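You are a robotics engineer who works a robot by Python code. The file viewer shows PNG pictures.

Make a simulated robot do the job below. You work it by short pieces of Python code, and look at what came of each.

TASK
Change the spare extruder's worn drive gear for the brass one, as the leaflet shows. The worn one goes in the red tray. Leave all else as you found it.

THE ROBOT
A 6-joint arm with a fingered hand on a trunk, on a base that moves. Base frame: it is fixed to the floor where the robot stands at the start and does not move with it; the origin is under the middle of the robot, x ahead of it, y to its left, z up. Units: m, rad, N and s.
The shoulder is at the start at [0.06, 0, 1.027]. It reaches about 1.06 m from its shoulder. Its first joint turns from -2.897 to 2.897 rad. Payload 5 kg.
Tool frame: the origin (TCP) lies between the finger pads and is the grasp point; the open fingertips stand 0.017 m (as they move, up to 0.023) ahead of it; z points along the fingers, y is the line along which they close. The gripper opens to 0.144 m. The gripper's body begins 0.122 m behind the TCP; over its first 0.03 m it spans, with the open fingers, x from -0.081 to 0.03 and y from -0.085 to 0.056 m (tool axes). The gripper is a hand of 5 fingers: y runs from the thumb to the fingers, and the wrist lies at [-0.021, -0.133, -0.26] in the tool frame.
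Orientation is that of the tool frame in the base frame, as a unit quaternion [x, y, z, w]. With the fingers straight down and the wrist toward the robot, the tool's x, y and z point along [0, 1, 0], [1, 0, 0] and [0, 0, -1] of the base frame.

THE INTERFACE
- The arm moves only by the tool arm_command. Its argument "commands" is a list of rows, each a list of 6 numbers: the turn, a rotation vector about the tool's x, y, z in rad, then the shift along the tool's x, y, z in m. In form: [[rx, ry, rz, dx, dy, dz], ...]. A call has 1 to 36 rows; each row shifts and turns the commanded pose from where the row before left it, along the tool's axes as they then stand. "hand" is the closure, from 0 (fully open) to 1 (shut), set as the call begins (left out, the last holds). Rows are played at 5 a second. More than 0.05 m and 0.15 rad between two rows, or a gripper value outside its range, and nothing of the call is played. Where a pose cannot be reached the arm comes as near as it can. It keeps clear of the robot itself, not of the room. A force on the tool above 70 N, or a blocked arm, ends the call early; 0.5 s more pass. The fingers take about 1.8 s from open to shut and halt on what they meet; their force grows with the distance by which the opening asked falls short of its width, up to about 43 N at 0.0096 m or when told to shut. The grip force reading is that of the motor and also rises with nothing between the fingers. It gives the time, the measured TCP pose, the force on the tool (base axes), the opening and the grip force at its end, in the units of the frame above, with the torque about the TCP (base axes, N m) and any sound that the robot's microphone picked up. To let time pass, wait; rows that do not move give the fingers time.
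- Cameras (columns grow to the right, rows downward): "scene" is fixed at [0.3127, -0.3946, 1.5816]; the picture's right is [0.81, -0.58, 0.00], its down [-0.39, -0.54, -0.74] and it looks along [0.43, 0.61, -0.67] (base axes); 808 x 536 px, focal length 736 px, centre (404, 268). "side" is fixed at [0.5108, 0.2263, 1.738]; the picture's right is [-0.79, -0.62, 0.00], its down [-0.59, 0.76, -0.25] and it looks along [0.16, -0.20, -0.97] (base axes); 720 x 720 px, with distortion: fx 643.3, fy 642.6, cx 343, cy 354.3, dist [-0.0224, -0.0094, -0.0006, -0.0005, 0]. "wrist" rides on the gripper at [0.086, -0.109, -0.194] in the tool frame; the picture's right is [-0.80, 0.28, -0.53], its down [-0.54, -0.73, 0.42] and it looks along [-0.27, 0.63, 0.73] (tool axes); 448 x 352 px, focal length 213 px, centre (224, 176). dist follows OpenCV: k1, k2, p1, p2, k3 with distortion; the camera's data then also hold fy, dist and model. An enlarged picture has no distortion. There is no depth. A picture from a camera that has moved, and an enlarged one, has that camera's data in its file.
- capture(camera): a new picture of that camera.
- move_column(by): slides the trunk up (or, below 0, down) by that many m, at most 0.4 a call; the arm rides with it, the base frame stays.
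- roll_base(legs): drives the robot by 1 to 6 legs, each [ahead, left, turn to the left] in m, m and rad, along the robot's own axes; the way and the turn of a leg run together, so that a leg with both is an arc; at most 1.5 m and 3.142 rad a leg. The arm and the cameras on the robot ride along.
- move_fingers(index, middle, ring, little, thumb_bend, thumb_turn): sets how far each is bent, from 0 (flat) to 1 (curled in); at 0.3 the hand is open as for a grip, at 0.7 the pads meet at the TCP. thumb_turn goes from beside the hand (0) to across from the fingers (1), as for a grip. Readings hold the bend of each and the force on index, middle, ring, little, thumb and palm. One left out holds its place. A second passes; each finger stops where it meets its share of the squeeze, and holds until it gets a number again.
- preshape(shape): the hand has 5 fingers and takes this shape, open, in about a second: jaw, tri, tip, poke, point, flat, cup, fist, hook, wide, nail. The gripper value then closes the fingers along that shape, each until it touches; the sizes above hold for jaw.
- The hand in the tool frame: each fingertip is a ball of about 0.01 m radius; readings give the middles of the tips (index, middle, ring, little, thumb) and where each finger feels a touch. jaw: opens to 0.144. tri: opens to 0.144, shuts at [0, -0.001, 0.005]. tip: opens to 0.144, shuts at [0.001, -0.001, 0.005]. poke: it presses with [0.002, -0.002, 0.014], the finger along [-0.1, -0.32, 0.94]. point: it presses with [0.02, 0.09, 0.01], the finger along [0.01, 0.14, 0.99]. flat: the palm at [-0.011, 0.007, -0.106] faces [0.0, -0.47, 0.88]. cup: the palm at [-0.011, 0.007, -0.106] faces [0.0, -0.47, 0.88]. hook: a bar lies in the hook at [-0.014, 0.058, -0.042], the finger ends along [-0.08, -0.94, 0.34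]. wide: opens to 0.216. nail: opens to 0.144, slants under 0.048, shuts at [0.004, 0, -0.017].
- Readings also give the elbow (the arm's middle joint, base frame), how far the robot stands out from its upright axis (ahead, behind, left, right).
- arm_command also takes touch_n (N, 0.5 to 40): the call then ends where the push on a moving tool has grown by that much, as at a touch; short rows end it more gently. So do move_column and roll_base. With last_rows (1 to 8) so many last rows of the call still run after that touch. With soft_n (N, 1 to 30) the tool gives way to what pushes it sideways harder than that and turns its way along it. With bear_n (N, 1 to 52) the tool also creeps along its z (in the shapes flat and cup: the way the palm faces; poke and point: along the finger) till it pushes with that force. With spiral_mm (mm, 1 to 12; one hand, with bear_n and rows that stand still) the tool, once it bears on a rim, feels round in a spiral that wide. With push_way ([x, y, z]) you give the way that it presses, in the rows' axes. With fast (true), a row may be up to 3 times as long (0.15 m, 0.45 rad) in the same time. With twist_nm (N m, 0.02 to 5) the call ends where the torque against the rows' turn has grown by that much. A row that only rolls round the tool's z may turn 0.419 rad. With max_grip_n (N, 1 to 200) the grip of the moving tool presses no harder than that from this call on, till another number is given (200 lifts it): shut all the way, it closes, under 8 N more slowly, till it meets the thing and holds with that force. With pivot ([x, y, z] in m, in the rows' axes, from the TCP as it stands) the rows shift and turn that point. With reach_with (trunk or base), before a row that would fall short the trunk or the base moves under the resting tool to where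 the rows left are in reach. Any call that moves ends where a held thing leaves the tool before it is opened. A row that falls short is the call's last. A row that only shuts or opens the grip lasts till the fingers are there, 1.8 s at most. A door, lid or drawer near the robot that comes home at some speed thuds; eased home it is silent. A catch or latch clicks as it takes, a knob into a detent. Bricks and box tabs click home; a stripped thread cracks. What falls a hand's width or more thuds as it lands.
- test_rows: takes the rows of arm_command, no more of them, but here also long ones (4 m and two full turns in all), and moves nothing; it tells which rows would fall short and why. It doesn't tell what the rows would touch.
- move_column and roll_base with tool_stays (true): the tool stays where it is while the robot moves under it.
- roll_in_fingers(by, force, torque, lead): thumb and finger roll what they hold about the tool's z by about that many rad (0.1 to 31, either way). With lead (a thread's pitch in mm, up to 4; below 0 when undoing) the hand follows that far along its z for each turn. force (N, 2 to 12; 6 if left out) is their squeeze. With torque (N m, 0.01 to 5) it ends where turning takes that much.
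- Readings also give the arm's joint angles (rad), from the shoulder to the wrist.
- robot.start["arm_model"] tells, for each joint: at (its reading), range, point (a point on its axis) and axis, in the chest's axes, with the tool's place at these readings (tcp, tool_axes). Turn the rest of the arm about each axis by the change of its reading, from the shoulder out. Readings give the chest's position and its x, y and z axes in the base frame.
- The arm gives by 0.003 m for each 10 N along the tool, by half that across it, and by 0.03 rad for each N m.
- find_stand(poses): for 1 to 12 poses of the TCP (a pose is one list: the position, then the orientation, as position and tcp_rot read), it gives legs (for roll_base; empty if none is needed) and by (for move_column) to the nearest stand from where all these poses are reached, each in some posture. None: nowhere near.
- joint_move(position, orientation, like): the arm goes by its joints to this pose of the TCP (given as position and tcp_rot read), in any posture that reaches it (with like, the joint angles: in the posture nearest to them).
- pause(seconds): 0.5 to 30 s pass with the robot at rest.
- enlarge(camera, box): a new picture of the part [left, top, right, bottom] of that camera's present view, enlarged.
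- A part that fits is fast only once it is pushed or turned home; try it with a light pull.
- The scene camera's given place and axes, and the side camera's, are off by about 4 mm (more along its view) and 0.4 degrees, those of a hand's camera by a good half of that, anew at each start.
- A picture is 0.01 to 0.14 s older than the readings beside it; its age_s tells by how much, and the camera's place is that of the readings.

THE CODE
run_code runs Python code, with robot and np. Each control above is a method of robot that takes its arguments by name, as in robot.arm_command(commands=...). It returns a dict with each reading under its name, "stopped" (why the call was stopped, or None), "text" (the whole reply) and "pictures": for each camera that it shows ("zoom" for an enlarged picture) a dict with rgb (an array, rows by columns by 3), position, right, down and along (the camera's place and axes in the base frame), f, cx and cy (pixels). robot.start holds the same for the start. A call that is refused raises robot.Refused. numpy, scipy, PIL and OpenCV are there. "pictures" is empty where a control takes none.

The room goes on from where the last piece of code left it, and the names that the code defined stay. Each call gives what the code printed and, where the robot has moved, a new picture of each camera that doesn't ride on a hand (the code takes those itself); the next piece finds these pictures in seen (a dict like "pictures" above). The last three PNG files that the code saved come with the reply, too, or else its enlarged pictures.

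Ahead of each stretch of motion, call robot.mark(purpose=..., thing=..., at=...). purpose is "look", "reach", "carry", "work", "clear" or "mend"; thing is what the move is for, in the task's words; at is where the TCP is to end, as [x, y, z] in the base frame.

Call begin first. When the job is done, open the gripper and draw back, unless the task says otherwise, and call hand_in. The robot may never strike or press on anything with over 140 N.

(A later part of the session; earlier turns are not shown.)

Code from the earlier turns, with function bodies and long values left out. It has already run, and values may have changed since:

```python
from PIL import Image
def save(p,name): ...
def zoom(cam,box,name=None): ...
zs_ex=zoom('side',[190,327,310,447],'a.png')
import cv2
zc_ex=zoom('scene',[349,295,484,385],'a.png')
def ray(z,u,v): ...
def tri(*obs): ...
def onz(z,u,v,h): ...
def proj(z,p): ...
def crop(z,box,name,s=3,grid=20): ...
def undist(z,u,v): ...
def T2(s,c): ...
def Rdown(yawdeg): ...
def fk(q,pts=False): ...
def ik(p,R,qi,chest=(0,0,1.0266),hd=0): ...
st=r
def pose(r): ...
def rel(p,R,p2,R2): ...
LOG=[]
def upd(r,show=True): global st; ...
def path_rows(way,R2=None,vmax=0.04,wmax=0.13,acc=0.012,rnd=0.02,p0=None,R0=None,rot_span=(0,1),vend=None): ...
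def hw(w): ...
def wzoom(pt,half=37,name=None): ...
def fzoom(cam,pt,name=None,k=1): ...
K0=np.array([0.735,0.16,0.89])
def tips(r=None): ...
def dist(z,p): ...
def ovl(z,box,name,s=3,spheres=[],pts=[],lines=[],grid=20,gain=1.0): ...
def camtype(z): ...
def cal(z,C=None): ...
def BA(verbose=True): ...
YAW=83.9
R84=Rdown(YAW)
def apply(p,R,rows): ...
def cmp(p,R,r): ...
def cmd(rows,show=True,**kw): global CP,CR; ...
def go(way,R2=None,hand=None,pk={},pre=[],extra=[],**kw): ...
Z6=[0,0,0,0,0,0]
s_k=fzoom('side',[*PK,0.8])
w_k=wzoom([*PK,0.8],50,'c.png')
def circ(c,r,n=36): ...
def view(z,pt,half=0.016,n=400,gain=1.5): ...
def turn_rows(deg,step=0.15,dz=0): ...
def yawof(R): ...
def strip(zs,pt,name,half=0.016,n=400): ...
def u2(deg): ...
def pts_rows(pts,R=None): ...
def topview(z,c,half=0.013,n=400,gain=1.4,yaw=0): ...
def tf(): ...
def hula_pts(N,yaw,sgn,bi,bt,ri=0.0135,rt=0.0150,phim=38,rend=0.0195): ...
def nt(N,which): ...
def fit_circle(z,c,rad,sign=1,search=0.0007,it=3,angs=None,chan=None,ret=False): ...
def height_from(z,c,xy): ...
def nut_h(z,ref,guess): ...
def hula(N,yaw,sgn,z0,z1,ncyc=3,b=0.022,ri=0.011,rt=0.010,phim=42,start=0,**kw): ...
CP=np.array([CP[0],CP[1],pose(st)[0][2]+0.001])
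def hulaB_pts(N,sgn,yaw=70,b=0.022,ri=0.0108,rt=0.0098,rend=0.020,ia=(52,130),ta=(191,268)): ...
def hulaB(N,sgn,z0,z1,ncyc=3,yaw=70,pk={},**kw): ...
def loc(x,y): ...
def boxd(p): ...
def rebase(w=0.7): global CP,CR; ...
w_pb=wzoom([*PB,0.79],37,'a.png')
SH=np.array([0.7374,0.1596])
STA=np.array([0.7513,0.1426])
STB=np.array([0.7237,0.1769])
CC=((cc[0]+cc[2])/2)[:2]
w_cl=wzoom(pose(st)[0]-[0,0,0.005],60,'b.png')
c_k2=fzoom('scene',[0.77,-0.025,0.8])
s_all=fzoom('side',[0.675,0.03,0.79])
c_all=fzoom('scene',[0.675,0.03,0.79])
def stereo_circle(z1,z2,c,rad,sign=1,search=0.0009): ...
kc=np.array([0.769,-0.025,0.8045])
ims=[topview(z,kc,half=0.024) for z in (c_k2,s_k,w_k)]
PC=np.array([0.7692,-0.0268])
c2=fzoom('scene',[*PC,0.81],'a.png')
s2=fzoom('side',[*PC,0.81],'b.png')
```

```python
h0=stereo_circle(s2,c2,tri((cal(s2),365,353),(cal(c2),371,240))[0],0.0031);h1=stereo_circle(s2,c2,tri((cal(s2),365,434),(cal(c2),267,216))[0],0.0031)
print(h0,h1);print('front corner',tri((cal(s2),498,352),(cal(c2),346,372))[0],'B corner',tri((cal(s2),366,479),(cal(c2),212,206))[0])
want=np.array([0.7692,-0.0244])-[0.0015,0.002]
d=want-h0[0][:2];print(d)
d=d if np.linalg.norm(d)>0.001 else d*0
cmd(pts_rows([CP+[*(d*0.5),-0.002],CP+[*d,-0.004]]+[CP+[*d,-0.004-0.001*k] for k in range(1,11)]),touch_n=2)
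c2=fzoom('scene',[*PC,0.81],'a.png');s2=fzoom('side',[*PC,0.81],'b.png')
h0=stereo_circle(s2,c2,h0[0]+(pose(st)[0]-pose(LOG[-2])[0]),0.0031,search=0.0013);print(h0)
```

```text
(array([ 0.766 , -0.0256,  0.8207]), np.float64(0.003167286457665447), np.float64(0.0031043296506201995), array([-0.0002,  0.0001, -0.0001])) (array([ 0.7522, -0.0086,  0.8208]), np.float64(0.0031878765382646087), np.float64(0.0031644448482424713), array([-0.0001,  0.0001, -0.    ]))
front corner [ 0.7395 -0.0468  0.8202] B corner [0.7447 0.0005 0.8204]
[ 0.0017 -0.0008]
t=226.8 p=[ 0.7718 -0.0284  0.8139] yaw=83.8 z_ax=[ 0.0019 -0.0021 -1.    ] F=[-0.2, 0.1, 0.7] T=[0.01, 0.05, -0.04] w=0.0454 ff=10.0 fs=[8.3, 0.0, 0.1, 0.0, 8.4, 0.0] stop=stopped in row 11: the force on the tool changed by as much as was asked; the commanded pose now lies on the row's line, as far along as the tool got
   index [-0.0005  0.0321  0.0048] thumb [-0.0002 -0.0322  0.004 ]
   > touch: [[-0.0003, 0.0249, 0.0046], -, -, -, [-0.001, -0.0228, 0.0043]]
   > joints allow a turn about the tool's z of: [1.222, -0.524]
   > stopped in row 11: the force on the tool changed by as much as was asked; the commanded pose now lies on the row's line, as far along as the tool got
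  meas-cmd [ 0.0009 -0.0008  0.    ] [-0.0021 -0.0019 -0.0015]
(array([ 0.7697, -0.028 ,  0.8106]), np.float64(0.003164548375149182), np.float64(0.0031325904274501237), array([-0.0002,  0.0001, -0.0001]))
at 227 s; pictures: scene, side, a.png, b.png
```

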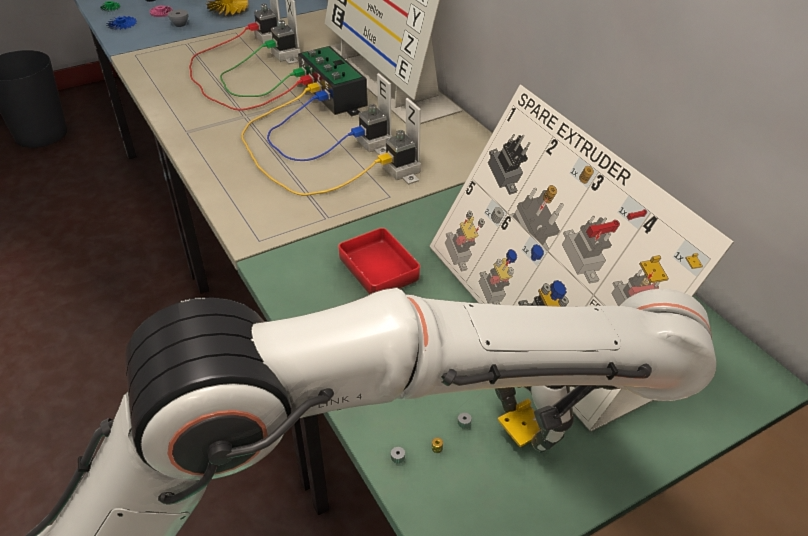

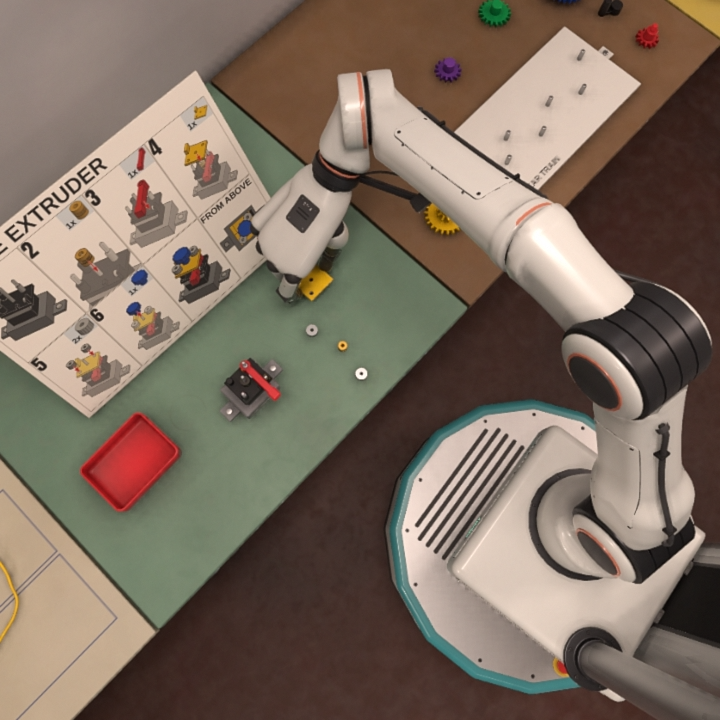

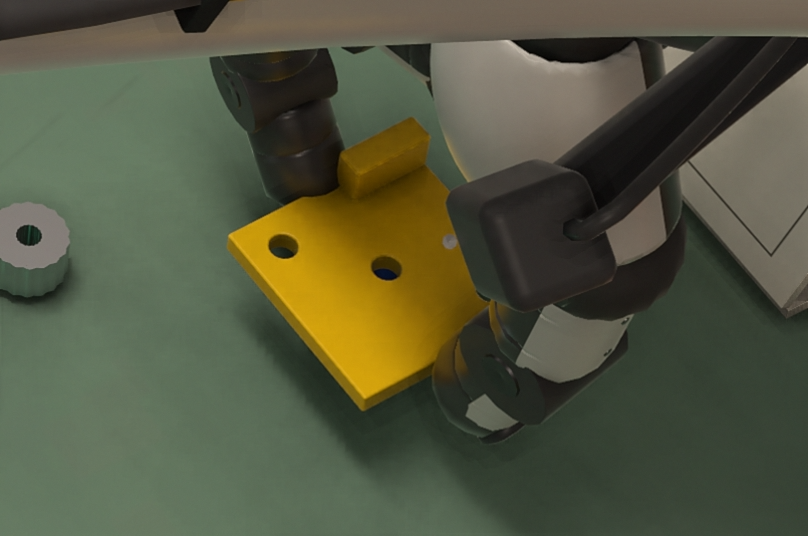

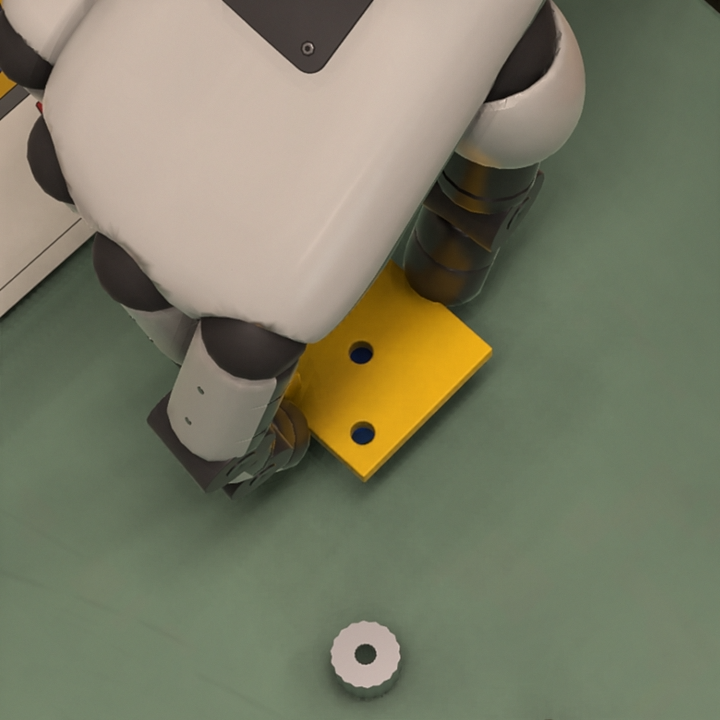

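```python
cov_park=st
robot.mark(purpose='clear',thing='yellow cover',at=[CP[0],CP[1],0.85])
cmd([Z6],hand=hw(0.06))
go([[CP[0],CP[1],0.85]],pk=dict(acc=0.008));rebase()
c2=fzoom('scene',[*PC,0.81],'a.png');s7=fzoom('side',K0);w_pc=wzoom([*PC,0.81],60,'b.png')
ovl(s7,(200,200,640,560),'c.png',2,gain=1.7)
```

```text
t=228.2 p=[ 0.7717 -0.0282  0.8139] yaw=83.8 z_ax=[ 0.0019 -0.0021 -1.    ] F=[-0.5, 0.0, -0.1] T=[0.0, -0.05, 0.0] w=0.0589 ff=0.1 fs=[0.1, 0.0, 0.0, 0.1, 0.0, 0.1] stop=None
   index [-0.0002  0.0402  0.0061] thumb [-0.0008 -0.0398  0.0041]
   > mean force: [0.17, 0.0, 0.35]
   > joints allow a turn about the tool's z of: [1.222, -0.524]
  meas-cmd [ 0.0008 -0.0006  0.    ] [-0.0021 -0.0019 -0.0015]
t=229.6 p=[ 0.771  -0.0273  0.8485] yaw=83.8 z_ax=[ 0.0019 -0.0021 -1.    ] F=[0.0, -0.2, -0.2] T=[0.0, -0.02, 0.01] w=0.0589 ff=0.2 fs=[0.1, 0.0, 0.1, 0.1, 0.0, 0.0] stop=None
   index [-0.0002  0.0402  0.0061] thumb [-0.0008 -0.0398  0.0041]
   > joints allow a turn about the tool's z of: [1.396, -0.524]
  meas-cmd [ 0.0001  0.0003 -0.0015] [-0.0021 -0.0019 -0.0015]
at 230 s; pictures: scene, side, a.png, b.png, c.png
```

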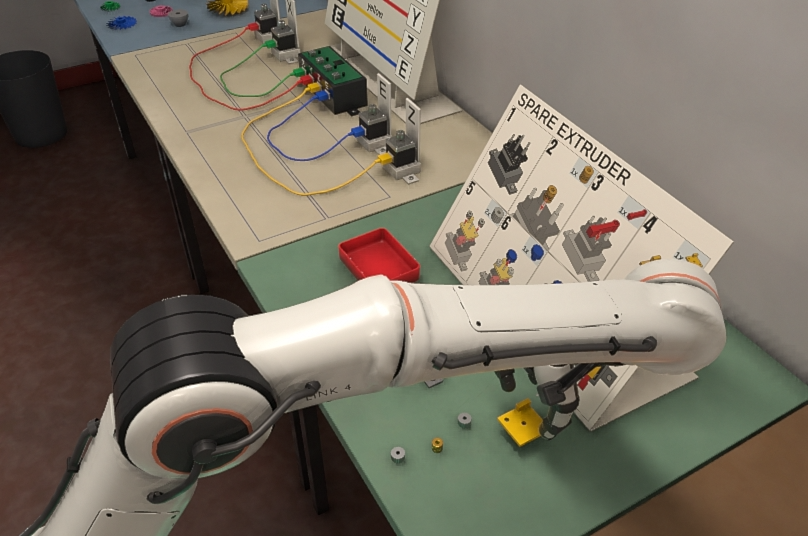

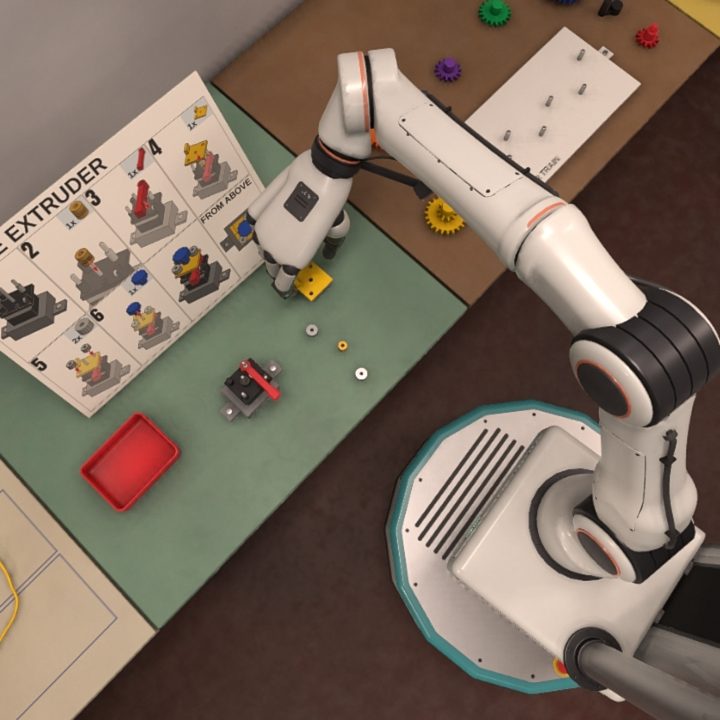

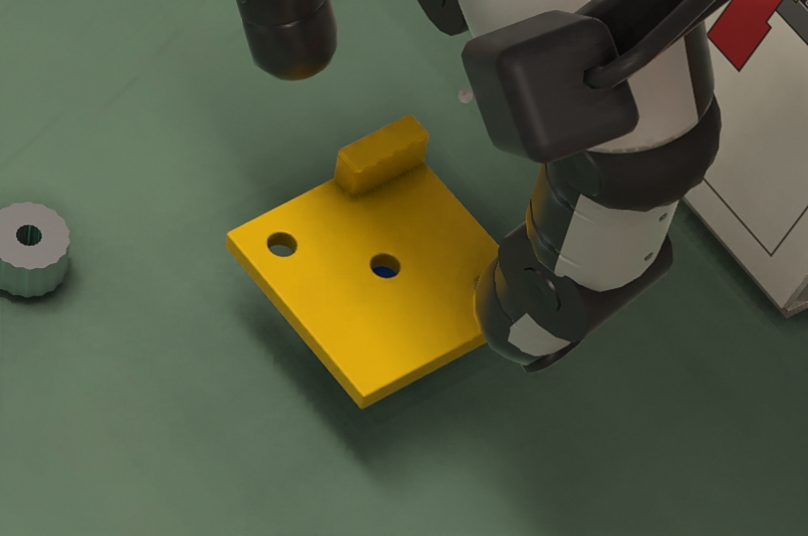

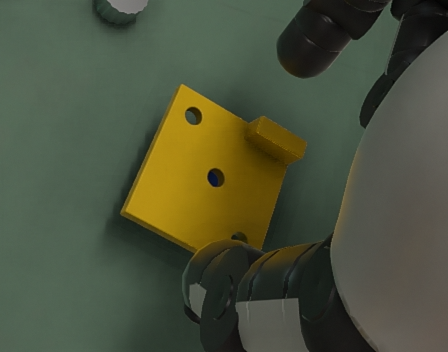

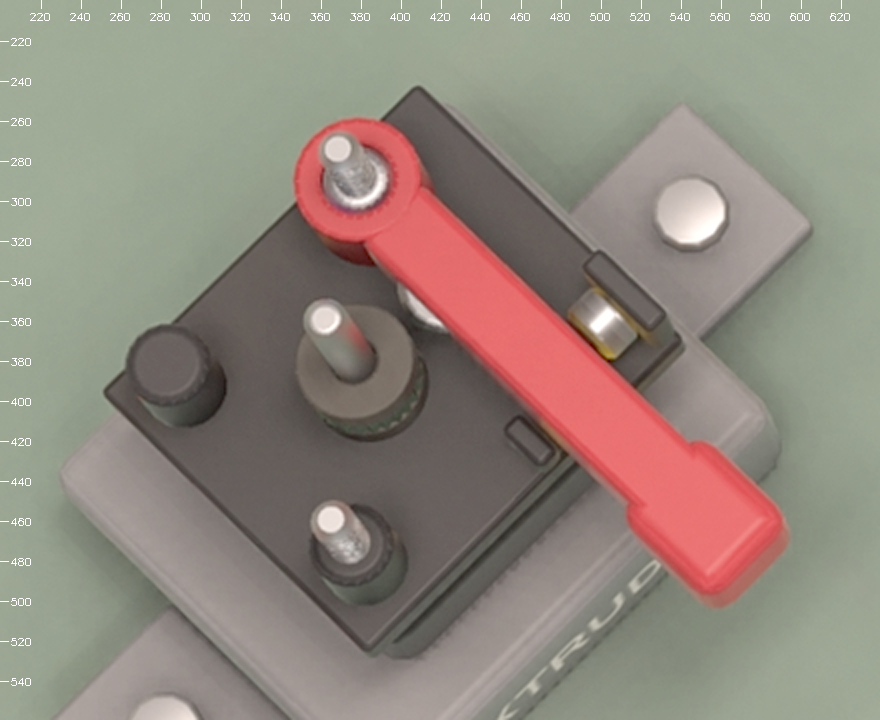

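```python
def toloc(p):
    a=np.radians(YAW-90);d=np.array(p[:2])-SH;return np.array([d[0]*np.cos(a)+d[1]*np.sin(a),-d[0]*np.sin(a)+d[1]*np.cos(a)])
def loc(x,y): a=np.radians(YAW-90);return SH+np.array([x*np.cos(a)-y*np.sin(a),x*np.sin(a)+y*np.cos(a)])
def gridtop(z,c,half,name,n=900,gain=1.7,step=0.005):
    im=np.ascontiguousarray(topview(z,c,half,n,gain,yaw=YAW-90));lc=toloc(c)
    for k in range(-30,31):
        v=k*step
        Y=int(round((n-1)/2-(v-lc[0])*n/2/half));X=int(round((n-1)/2-(v-lc[1])*n/2/half))
        if 0<=Y<n: im[Y,::6]=[255,255,255];cv2.putText(im,str(round(v*1000)),(2,Y-2),0,0.4,(255,255,0),1)
        if 0<=X<n: im[::6,X]=[255,255,255];cv2.putText(im,str(round(v*1000)),(X+2,12),0,0.4,(255,255,0),1)
    if name: Image.fromarray(im).save(name)
    return im
print('hub',fit_circle(s7,[*STA,0.854],0.007,sign=-1,chan=[1,-1,0]))
print('gear',fit_circle(s7,[*SH,0.854],0.0068,sign=-1,angs=np.arange(-20,140,5)))
print('lever end',tri((cal(zs_ex),526,413),(cal(zc_ex),250,300)))
gridtop(s7,[*loc(-0.014,0),0.8535],0.045,'a.png');None
```

```text
hub (array([0.7512, 0.1427, 0.854 ]), np.float64(0.00750921167896711))
gear (array([0.7372, 0.1598, 0.854 ]), np.float64(0.006790666012955866))
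lever end (array([0.6866, 0.1484, 0.8532]), [array([ 0., -0.,  0.]), array([-0.,  0., -0.])])
at 230 s; pictures: a.png
```

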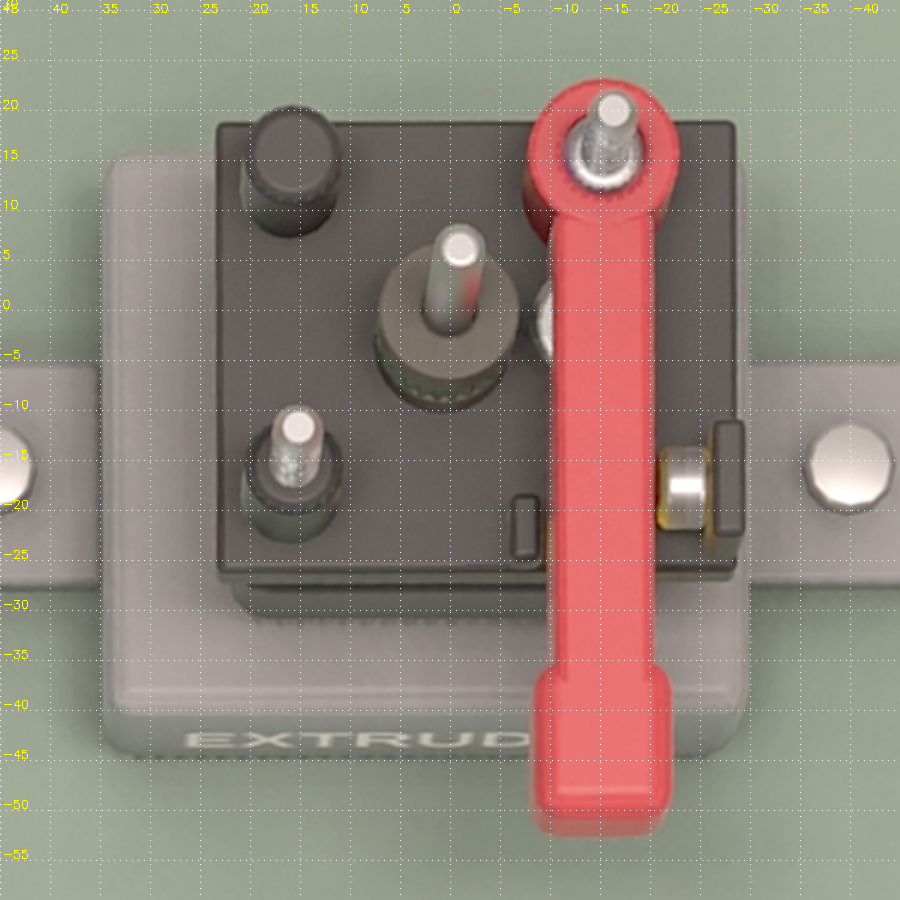

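```python
LH=loc(-0.0420,-0.0155);print(LH)
robot.mark(purpose='reach',thing='red lever',at=[*LH,0.8555])
g=LH+[0.0003,0.0006]
go([[0.745,0.0,0.905],[*g,0.905],[*g,0.872]],R84,hand=hw(0.028),pk=dict(rnd=[0.05,0.028],vend=0.006));rebase(0.5)
go([[*g,0.8555]],pk=dict(acc=0.003,vmax=0.004),touch_n=3)
w_=wzoom([*loc(-0.02,-0.012),0.853],60,'a.png');s2=fzoom('side',K0,'b.png');c2=fzoom('scene',[0.725,0.16,0.86],'c.png')
```

```text
[0.694  0.1487]
t=232.0 p=[0.6944 0.1498 0.8714] yaw=83.8 z_ax=[ 0.0019 -0.0021 -1.    ] F=[0.2, 0.0, 0.0] T=[-0.03, 0.04, 0.01] w=0.026 ff=0.0 fs=[0.1, 0.0, 0.0, 0.0, 0.0, 0.1] stop=None
   index [-0.0001  0.0242  0.0064] thumb [ 0.0001 -0.0255  0.004 ]
   > joints allow a turn about the tool's z of: [1.047, -0.873]
  meas-cmd [ 0.0001  0.0005 -0.0006] [-0.0021 -0.0019 -0.0015]
t=233.4 p=[0.6935 0.1504 0.8547] yaw=83.8 z_ax=[ 0.0019 -0.0021 -1.    ] F=[-0.6, 0.5, 0.6] T=[-0.01, 0.01, 0.03] w=0.026 ff=0.0 fs=[0.0, 0.1, 0.0, 0.1, 0.0, 0.0] stop=None
   index [-0.0001  0.0242  0.0064] thumb [ 0.0001 -0.0255  0.004 ]
   > joints allow a turn about the tool's z of: [1.047, -0.873]
  meas-cmd [-0.0008  0.0011 -0.0008] [-0.0017 -0.0016 -0.0013]
at 233 s; pictures: scene, side, a.png, b.png, c.png
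```

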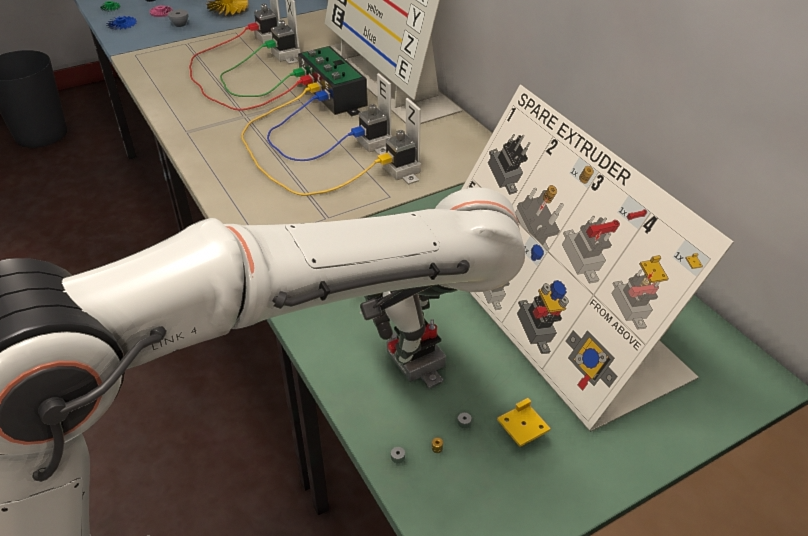

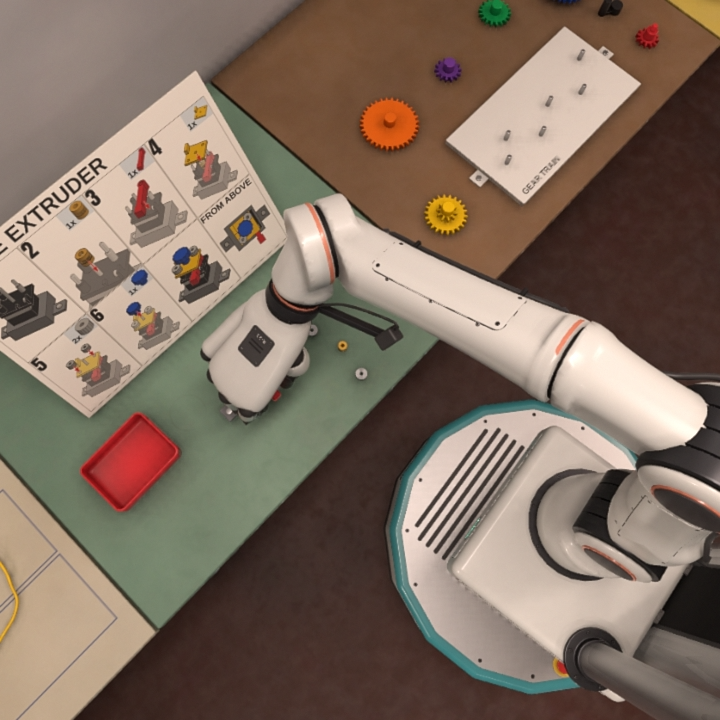

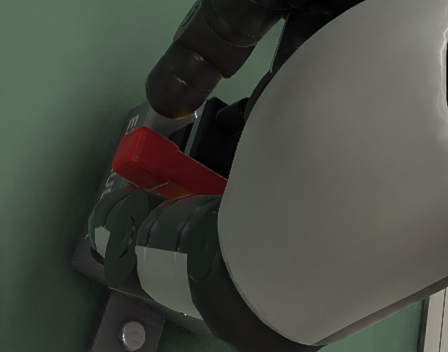

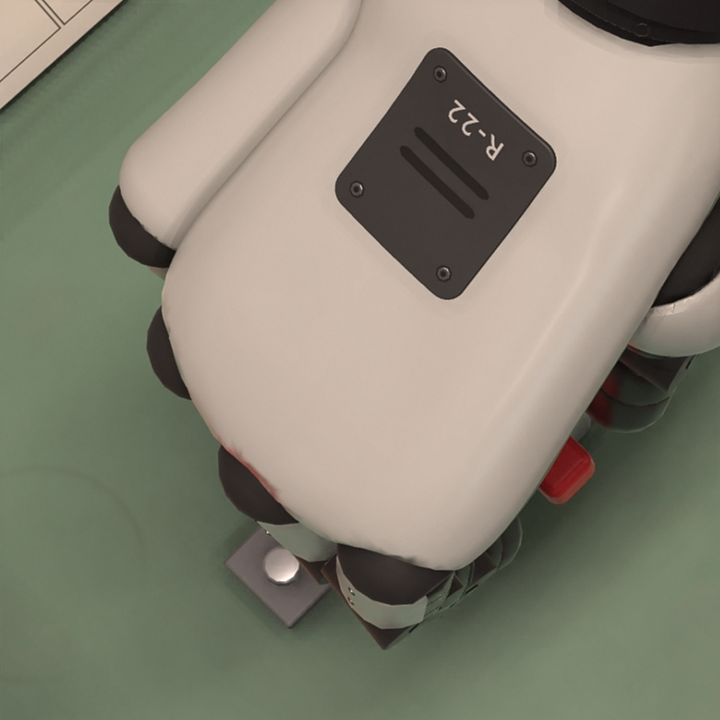

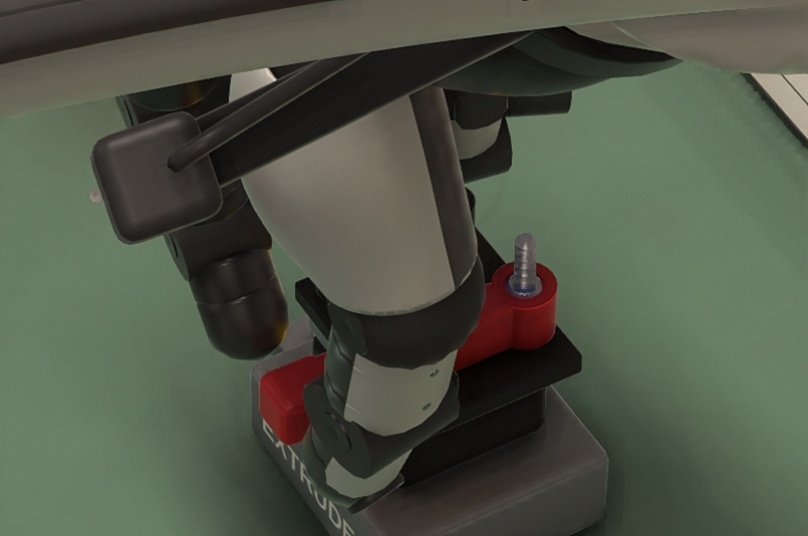

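```python
cmd(pts_rows([CP+[0.0003,-0.0012,0.0008]])+[Z6]*7,hand=1.0,max_grip_n=20)
lev_grasp=st;w_lg=wzoom([*LH,0.853],37);c_lg=fzoom('scene',[0.725,0.16,0.86],'a.png')
robot.mark(purpose='work',thing='lift the red lever off its post',at=[*LH,0.89])
cmd([[0,0,0,0,0,-d] for d in (0.001,0.002,0.002,0.003,0.004,0.005,0.005,0.005,0.005,0.003)],touch_n=6)
w_ll=wzoom(pose(st)[0],37,'b.png');c_ll=fzoom('scene',[0.725,0.16,0.87],'c.png')
```

```text
t=235.5 p=[0.6946 0.1487 0.8576] yaw=83.8 z_ax=[ 0.0019 -0.0021 -1.    ] F=[-0.1, 0.0, 0.4] T=[0.01, 0.0, 0.0] w=0.0105 ff=19.8 fs=[18.9, 0.1, 0.0, 0.1, 19.0, 0.1] stop=None
   index [0.0006 0.0122 0.0054] thumb [ 0.0004 -0.0149  0.0036]
   > mean force: [0.5, -0.27, -0.13]
   > touch: [[0.0001, 0.0058, 0.005], -, -, -, [-0.0004, -0.0065, 0.0043]]
   > joints allow a turn about the tool's z of: [1.047, -0.873]
  meas-cmd [0.     0.0006 0.0013] [-0.0017 -0.0016 -0.0013]
t=237.9 p=[0.694  0.1482 0.8908] yaw=83.8 z_ax=[ 0.0019 -0.0021 -1.    ] F=[0.4, -1.0, 0.3] T=[0.02, 0.0, 0.02] w=0.0089 ff=19.0 fs=[18.4, 0.0, 0.0, 0.0, 18.5, 0.0] stop=None
   index [0.0007 0.0127 0.0057] thumb [ 0.0004 -0.0149  0.0036]
   > touch: [[0.0004, 0.0056, 0.0063], -, -, -, [-0.0004, -0.0081, 0.0041]]
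   > joints allow a turn about the tool's z of: [3.84, -0.873]
  meas-cmd [-0.0006  0.0001 -0.0005] [-0.0017 -0.0016 -0.0013]
at 238 s; pictures: scene, side, a.png, b.png, c.png
```

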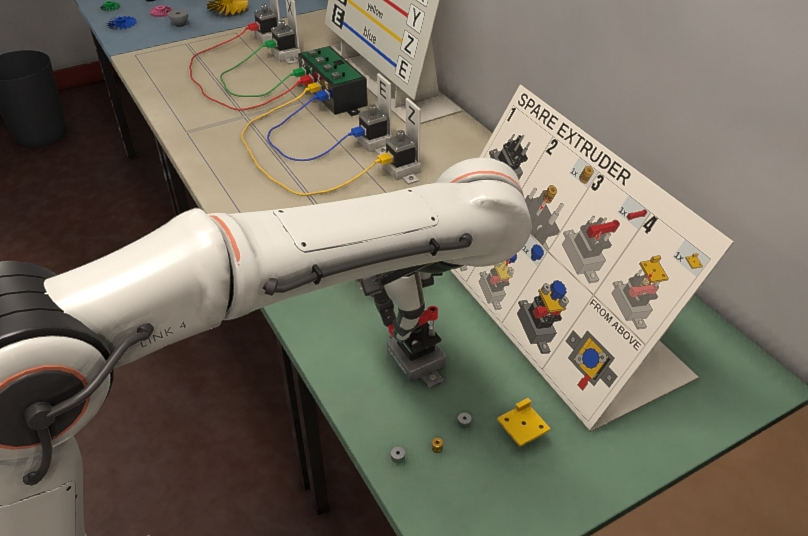

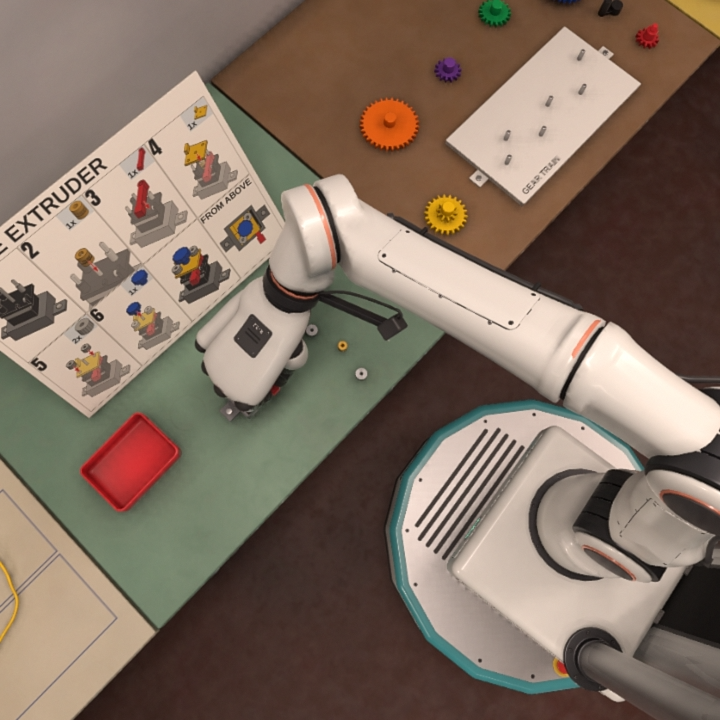

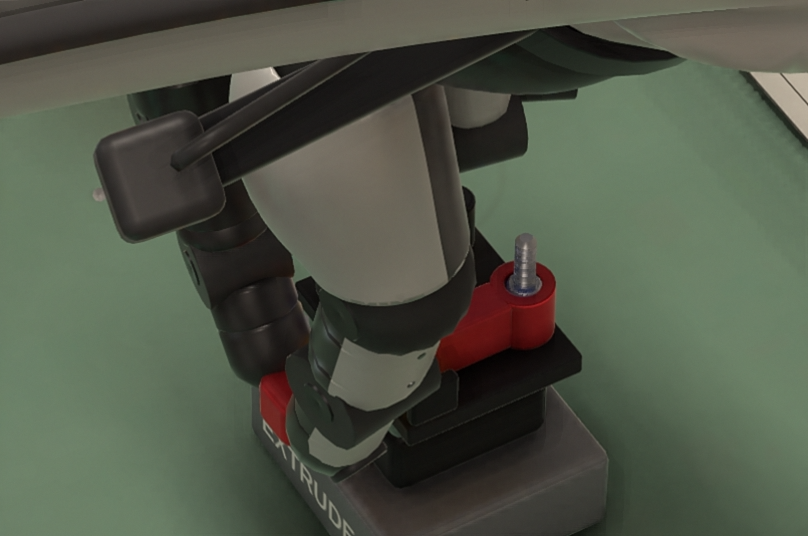

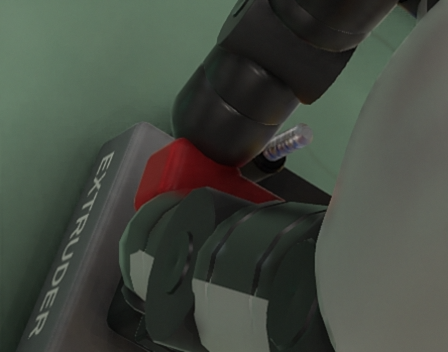

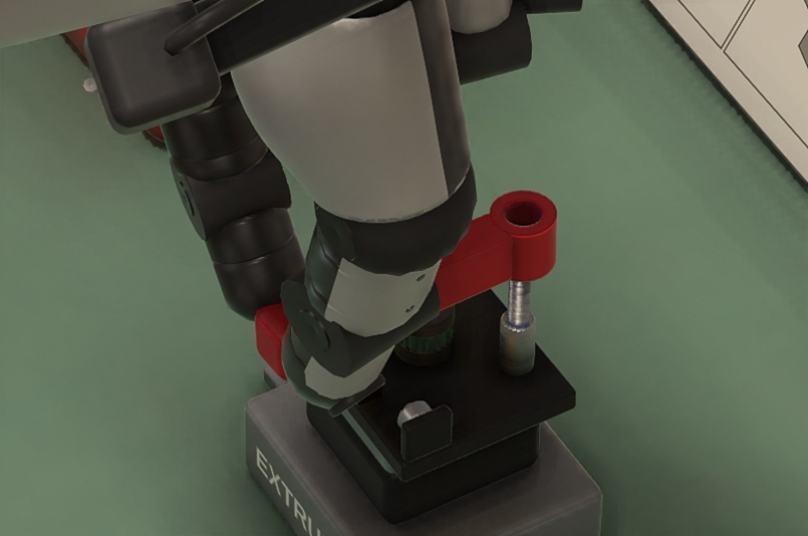

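```python
pg,Rg=pose(lev_grasp);hub_t=Rg.T@(np.array([0.7512,0.1427,0.8535])-pg);p,R=pose(st);print(hub_t,proj(cal(c_ll),p+R@hub_t),proj(cal(c_lg),pg+Rg@hub_t))
rebase(0.7)
PL=np.array([0.62,-0.043])
robot.mark(purpose='carry',thing='red lever to the table',at=[*PL,0.798])
go([[0.675,0.125,0.902],[0.63,0.0,0.88],[*PL,0.845],[*PL,0.806]],R84,pk=dict(rnd=[0.025,0.04,0.025],vend=0.007))
cmd([[0,0,0,0,0,0.0015]]*9,touch_n=2.5)
w_=wzoom(pose(st)[0],45,'a.png');s2=fzoom('side',[0.65,-0.043,0.8],'b.png');c2=fzoom('scene',[0.65,-0.043,0.8],'c.png')
```

```text
[-0.0569  0.0001  0.0042] [520.6159 218.3263] [523.4361 283.5316]
t=240.4 p=[ 0.6193 -0.0428  0.8058] yaw=83.8 z_ax=[-0.002   0.0001 -1.    ] F=[0.1, 0.3, 0.6] T=[0.04, 0.01, -0.02] w=0.0089 ff=20.0 fs=[18.3, 0.0, 0.0, 0.0, 18.2, 0.1] stop=None
   index [0.0007 0.0127 0.0057] thumb [ 0.0004 -0.0149  0.0036]
   > touch: [[0.0007, 0.0064, 0.0051], -, -, -, [0.0, -0.0079, 0.0038]]
   > joints allow a turn about the tool's z of: [1.396, -0.349]
  meas-cmd [-0.0007  0.0002 -0.0002] [ 0.0001  0.002  -0.0015]
t=242.5 p=[ 0.6187 -0.0425  0.7993] yaw=83.8 z_ax=[ 0.  0. -1.] F=[0.3, -0.1, 0.9] T=[0.03, -0.02, 0.0] w=0.0088 ff=20.1 fs=[18.7, 0.0, 0.0, 0.0, 18.5, 0.1] stop=stopped in row 8: the force on the tool changed by as much as was asked; the commanded pose now lies on the row's line, as far along as the tool got
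   index [0.0007 0.0127 0.0057] thumb [ 0.0004 -0.0149  0.0036]
   > touch: [[0.0006, 0.0063, 0.0056], -, -, -, [-0.0008, -0.0078, 0.0035]]
   > joints allow a turn about the tool's z of: [1.396, -0.349]
   > stopped in row 8: the force on the tool changed by as much as was asked; the commanded pose now lies on the row's line, as far along as the tool got
  meas-cmd [-0.0013  0.0005  0.    ] [ 0.      0.     -0.0015]
at 242 s; pictures: scene, side, a.png, b.png, c.png
```

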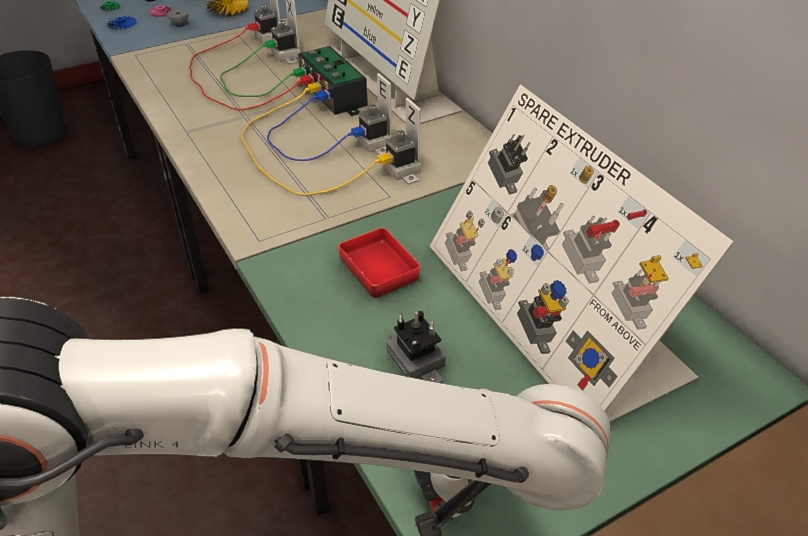

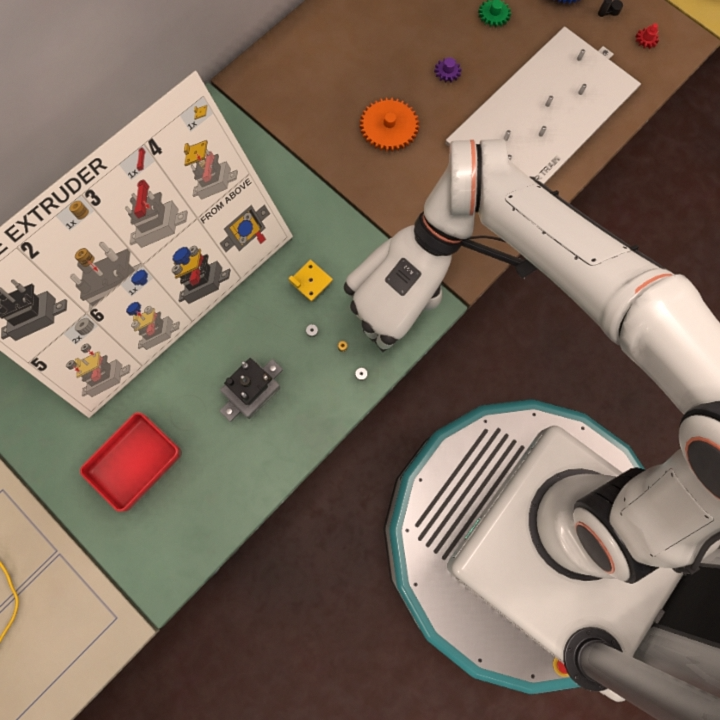

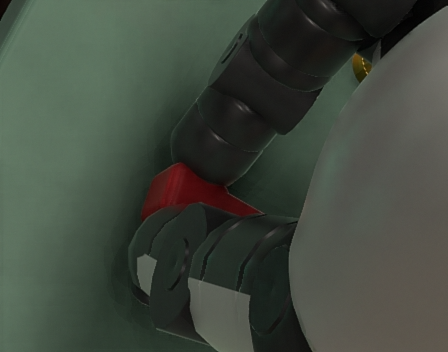

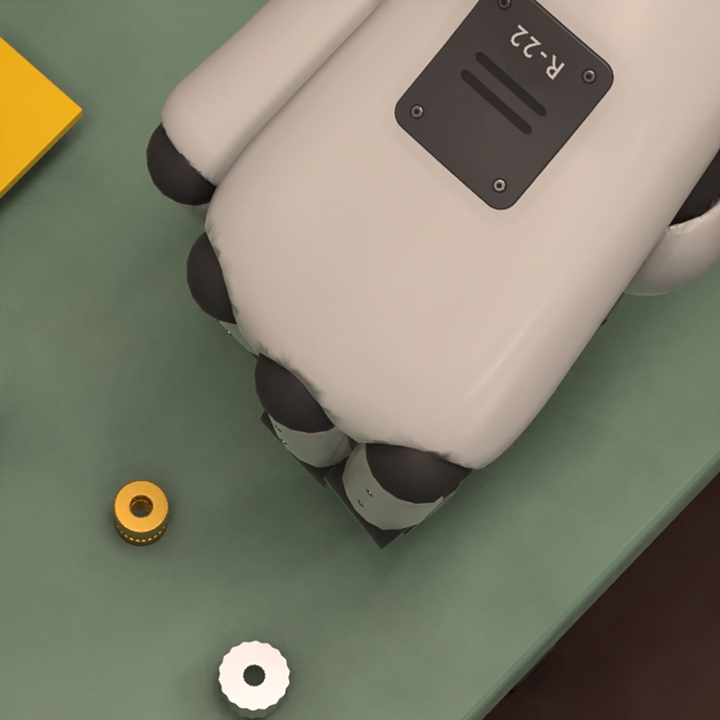

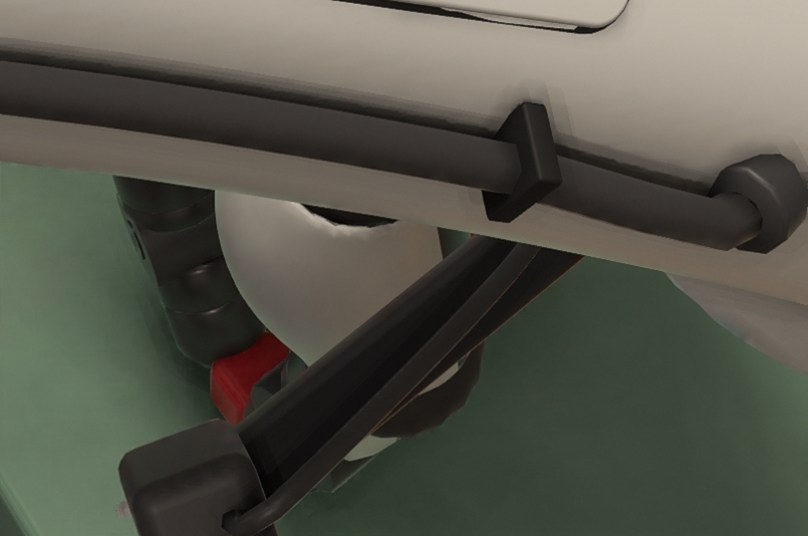

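```python
lev_park=st
robot.mark(purpose='clear',thing='red lever',at=[CP[0],CP[1],0.832])
cmd([Z6],hand=hw(0.024))
go([[CP[0],CP[1],0.832]],pk=dict(acc=0.008));rebase()
w_pl=wzoom([*PL,0.795],45,'a.png');s8=fzoom('side',K0);c8=fzoom('scene',[0.735,0.16,0.85])
ovl(s8,(220,220,560,540),'b.png',3,gain=1.9);ovl(c8,(230,130,580,440),'c.png',3,gain=2.1)
print('gear top',stereo_circle(s8,c8,[*SH,0.854],0.0068,-1))
```

```text
t=244.6 p=[ 0.6197 -0.0431  0.7978] yaw=83.8 z_ax=[ 0.  0. -1.] F=[0.8, 0.1, 0.7] T=[0.01, 0.01, 0.01] w=0.027 ff=0.0 fs=[0.0, 0.0, 0.0, 0.0, 0.0, 0.1] stop=None
   index [0.0014 0.0222 0.0043] thumb [ 0.0001 -0.0237  0.0043]
   > mean force: [-0.11, 0.27, 0.27]
   > joints allow a turn about the tool's z of: [1.222, -0.524]
  meas-cmd [-0.0003 -0.0001 -0.0015] [ 0.      0.     -0.0015]
t=245.8 p=[ 0.6197 -0.0425  0.8304] yaw=83.8 z_ax=[ 0.0021  0.0019 -1.    ] F=[-0.1, 0.7, -0.3] T=[-0.03, -0.02, 0.0] w=0.027 ff=0.1 fs=[0.0, 0.0, 0.1, 0.0, 0.0, 0.0] stop=None
   index [0.0014 0.0222 0.0043] thumb [ 0.0001 -0.0237  0.0043]
   > joints allow a turn about the tool's z of: [1.396, -0.349]
  meas-cmd [-0.0003  0.0005 -0.0016] [ 0.0019 -0.0021 -0.0015]
gear top (array([0.7375, 0.1597, 0.8535]), np.float64(0.006821922595591479), np.float64(0.006986034388283894), array([ 0., -0.,  0.]))
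at 246 s; pictures: scene, side, a.png, b.png, c.png
```

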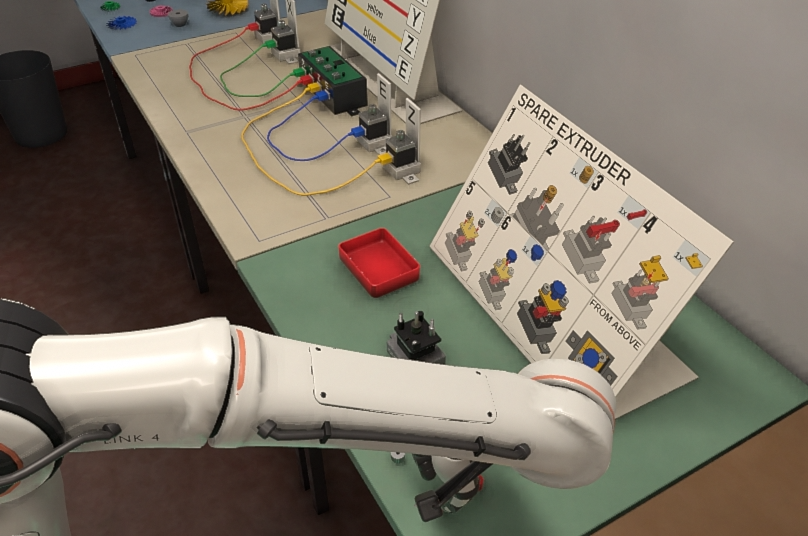

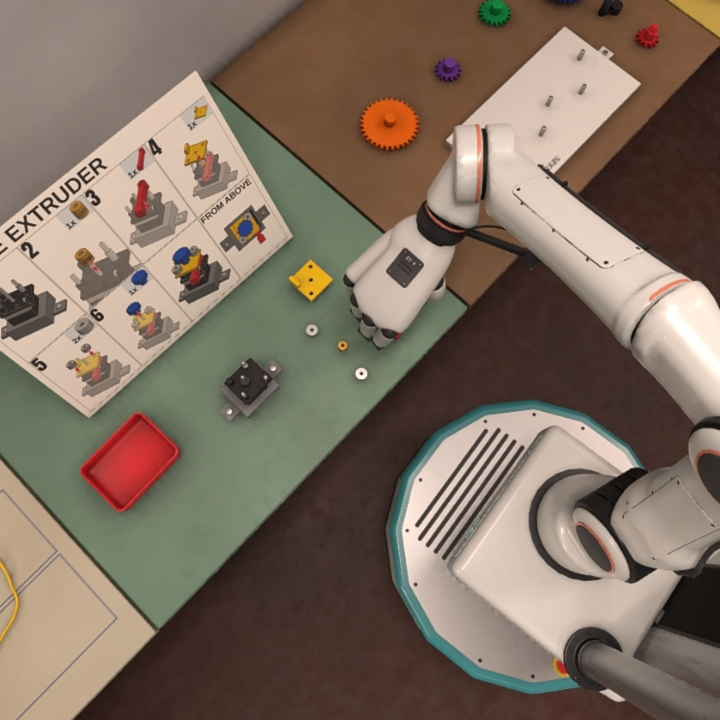

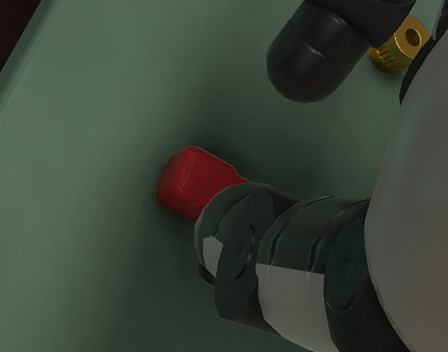

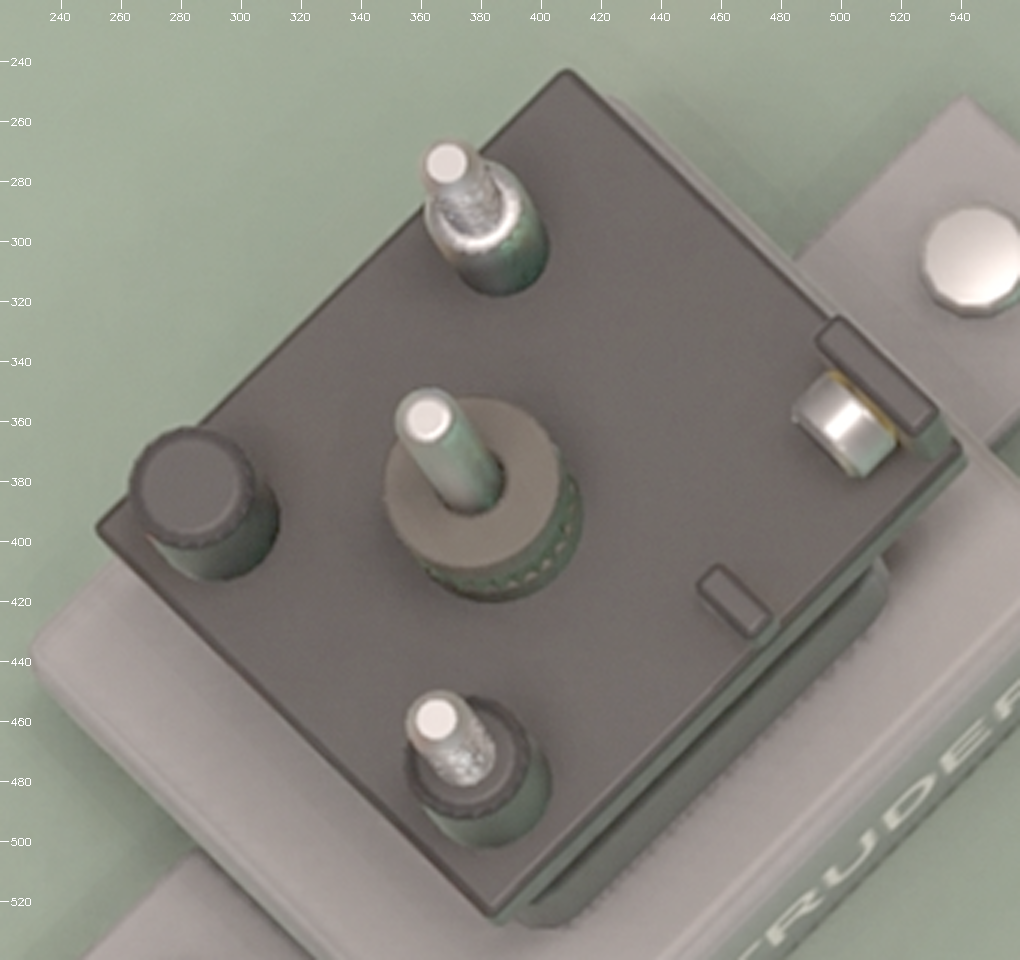

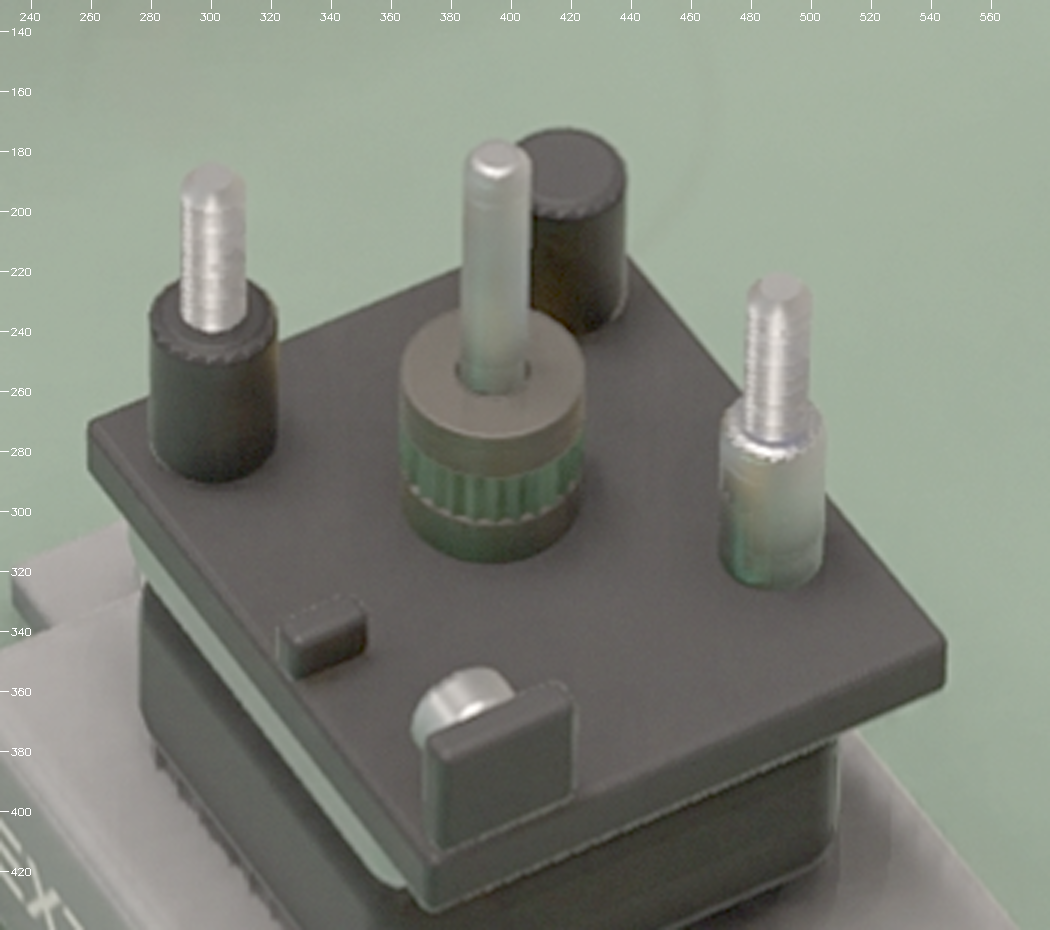

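```python
robot.mark(purpose='reach',thing='worn drive gear',at=[*SH,0.857])
g=SH+[0.0003,0.0]
go([[0.645,0.0,0.905],[*g,0.912],[*g,0.873]],R84,hand=hw(0.023),pk=dict(rnd=[0.05,0.018],vend=0.006));rebase(0.5)
w_=wzoom([*SH,0.858],45);s2=fzoom('side',K0);c2=fzoom('scene',[0.735,0.16,0.86])
ti,tt=tips();print(toloc(ti),toloc(tt))
ovl(cal(s2),(200,200,560,560),'a.png',2,[(ti,0.009),(tt,0.0105)],gain=1.7);ovl(cal(c2),(230,100,600,440),'b.png',2,[(ti,0.009),(tt,0.0105)],gain=1.9)
ovl(cal(w_),(0,0,448,352),'c.png',2,[(ti,0.009),(tt,0.0105)],pts=[[*SH,0.8766],[*STB,0.868],[*STA,0.868]],gain=1.9);None
```

```text
t=249.1 p=[0.7385 0.159  0.8726] yaw=83.8 z_ax=[ 0.0001  0.002  -1.    ] F=[0.1, 0.6, -0.3] T=[0.01, 0.0, -0.03] w=0.0225 ff=0.1 fs=[0.0, 0.1, 0.0, 0.0, 0.0, 0.0] stop=None
   index [0.0012 0.0203 0.0044] thumb [ 0.0003 -0.0234  0.0038]
   > joints allow a turn about the tool's z of: [3.665, -0.873]
  meas-cmd [ 0.0008 -0.0006 -0.0004] [ 0.002  -0.0001 -0.0015]
[-0.      0.0198] [ 0.0008 -0.0239]
at 249 s; pictures: scene, side, a.png, b.png, c.png
```

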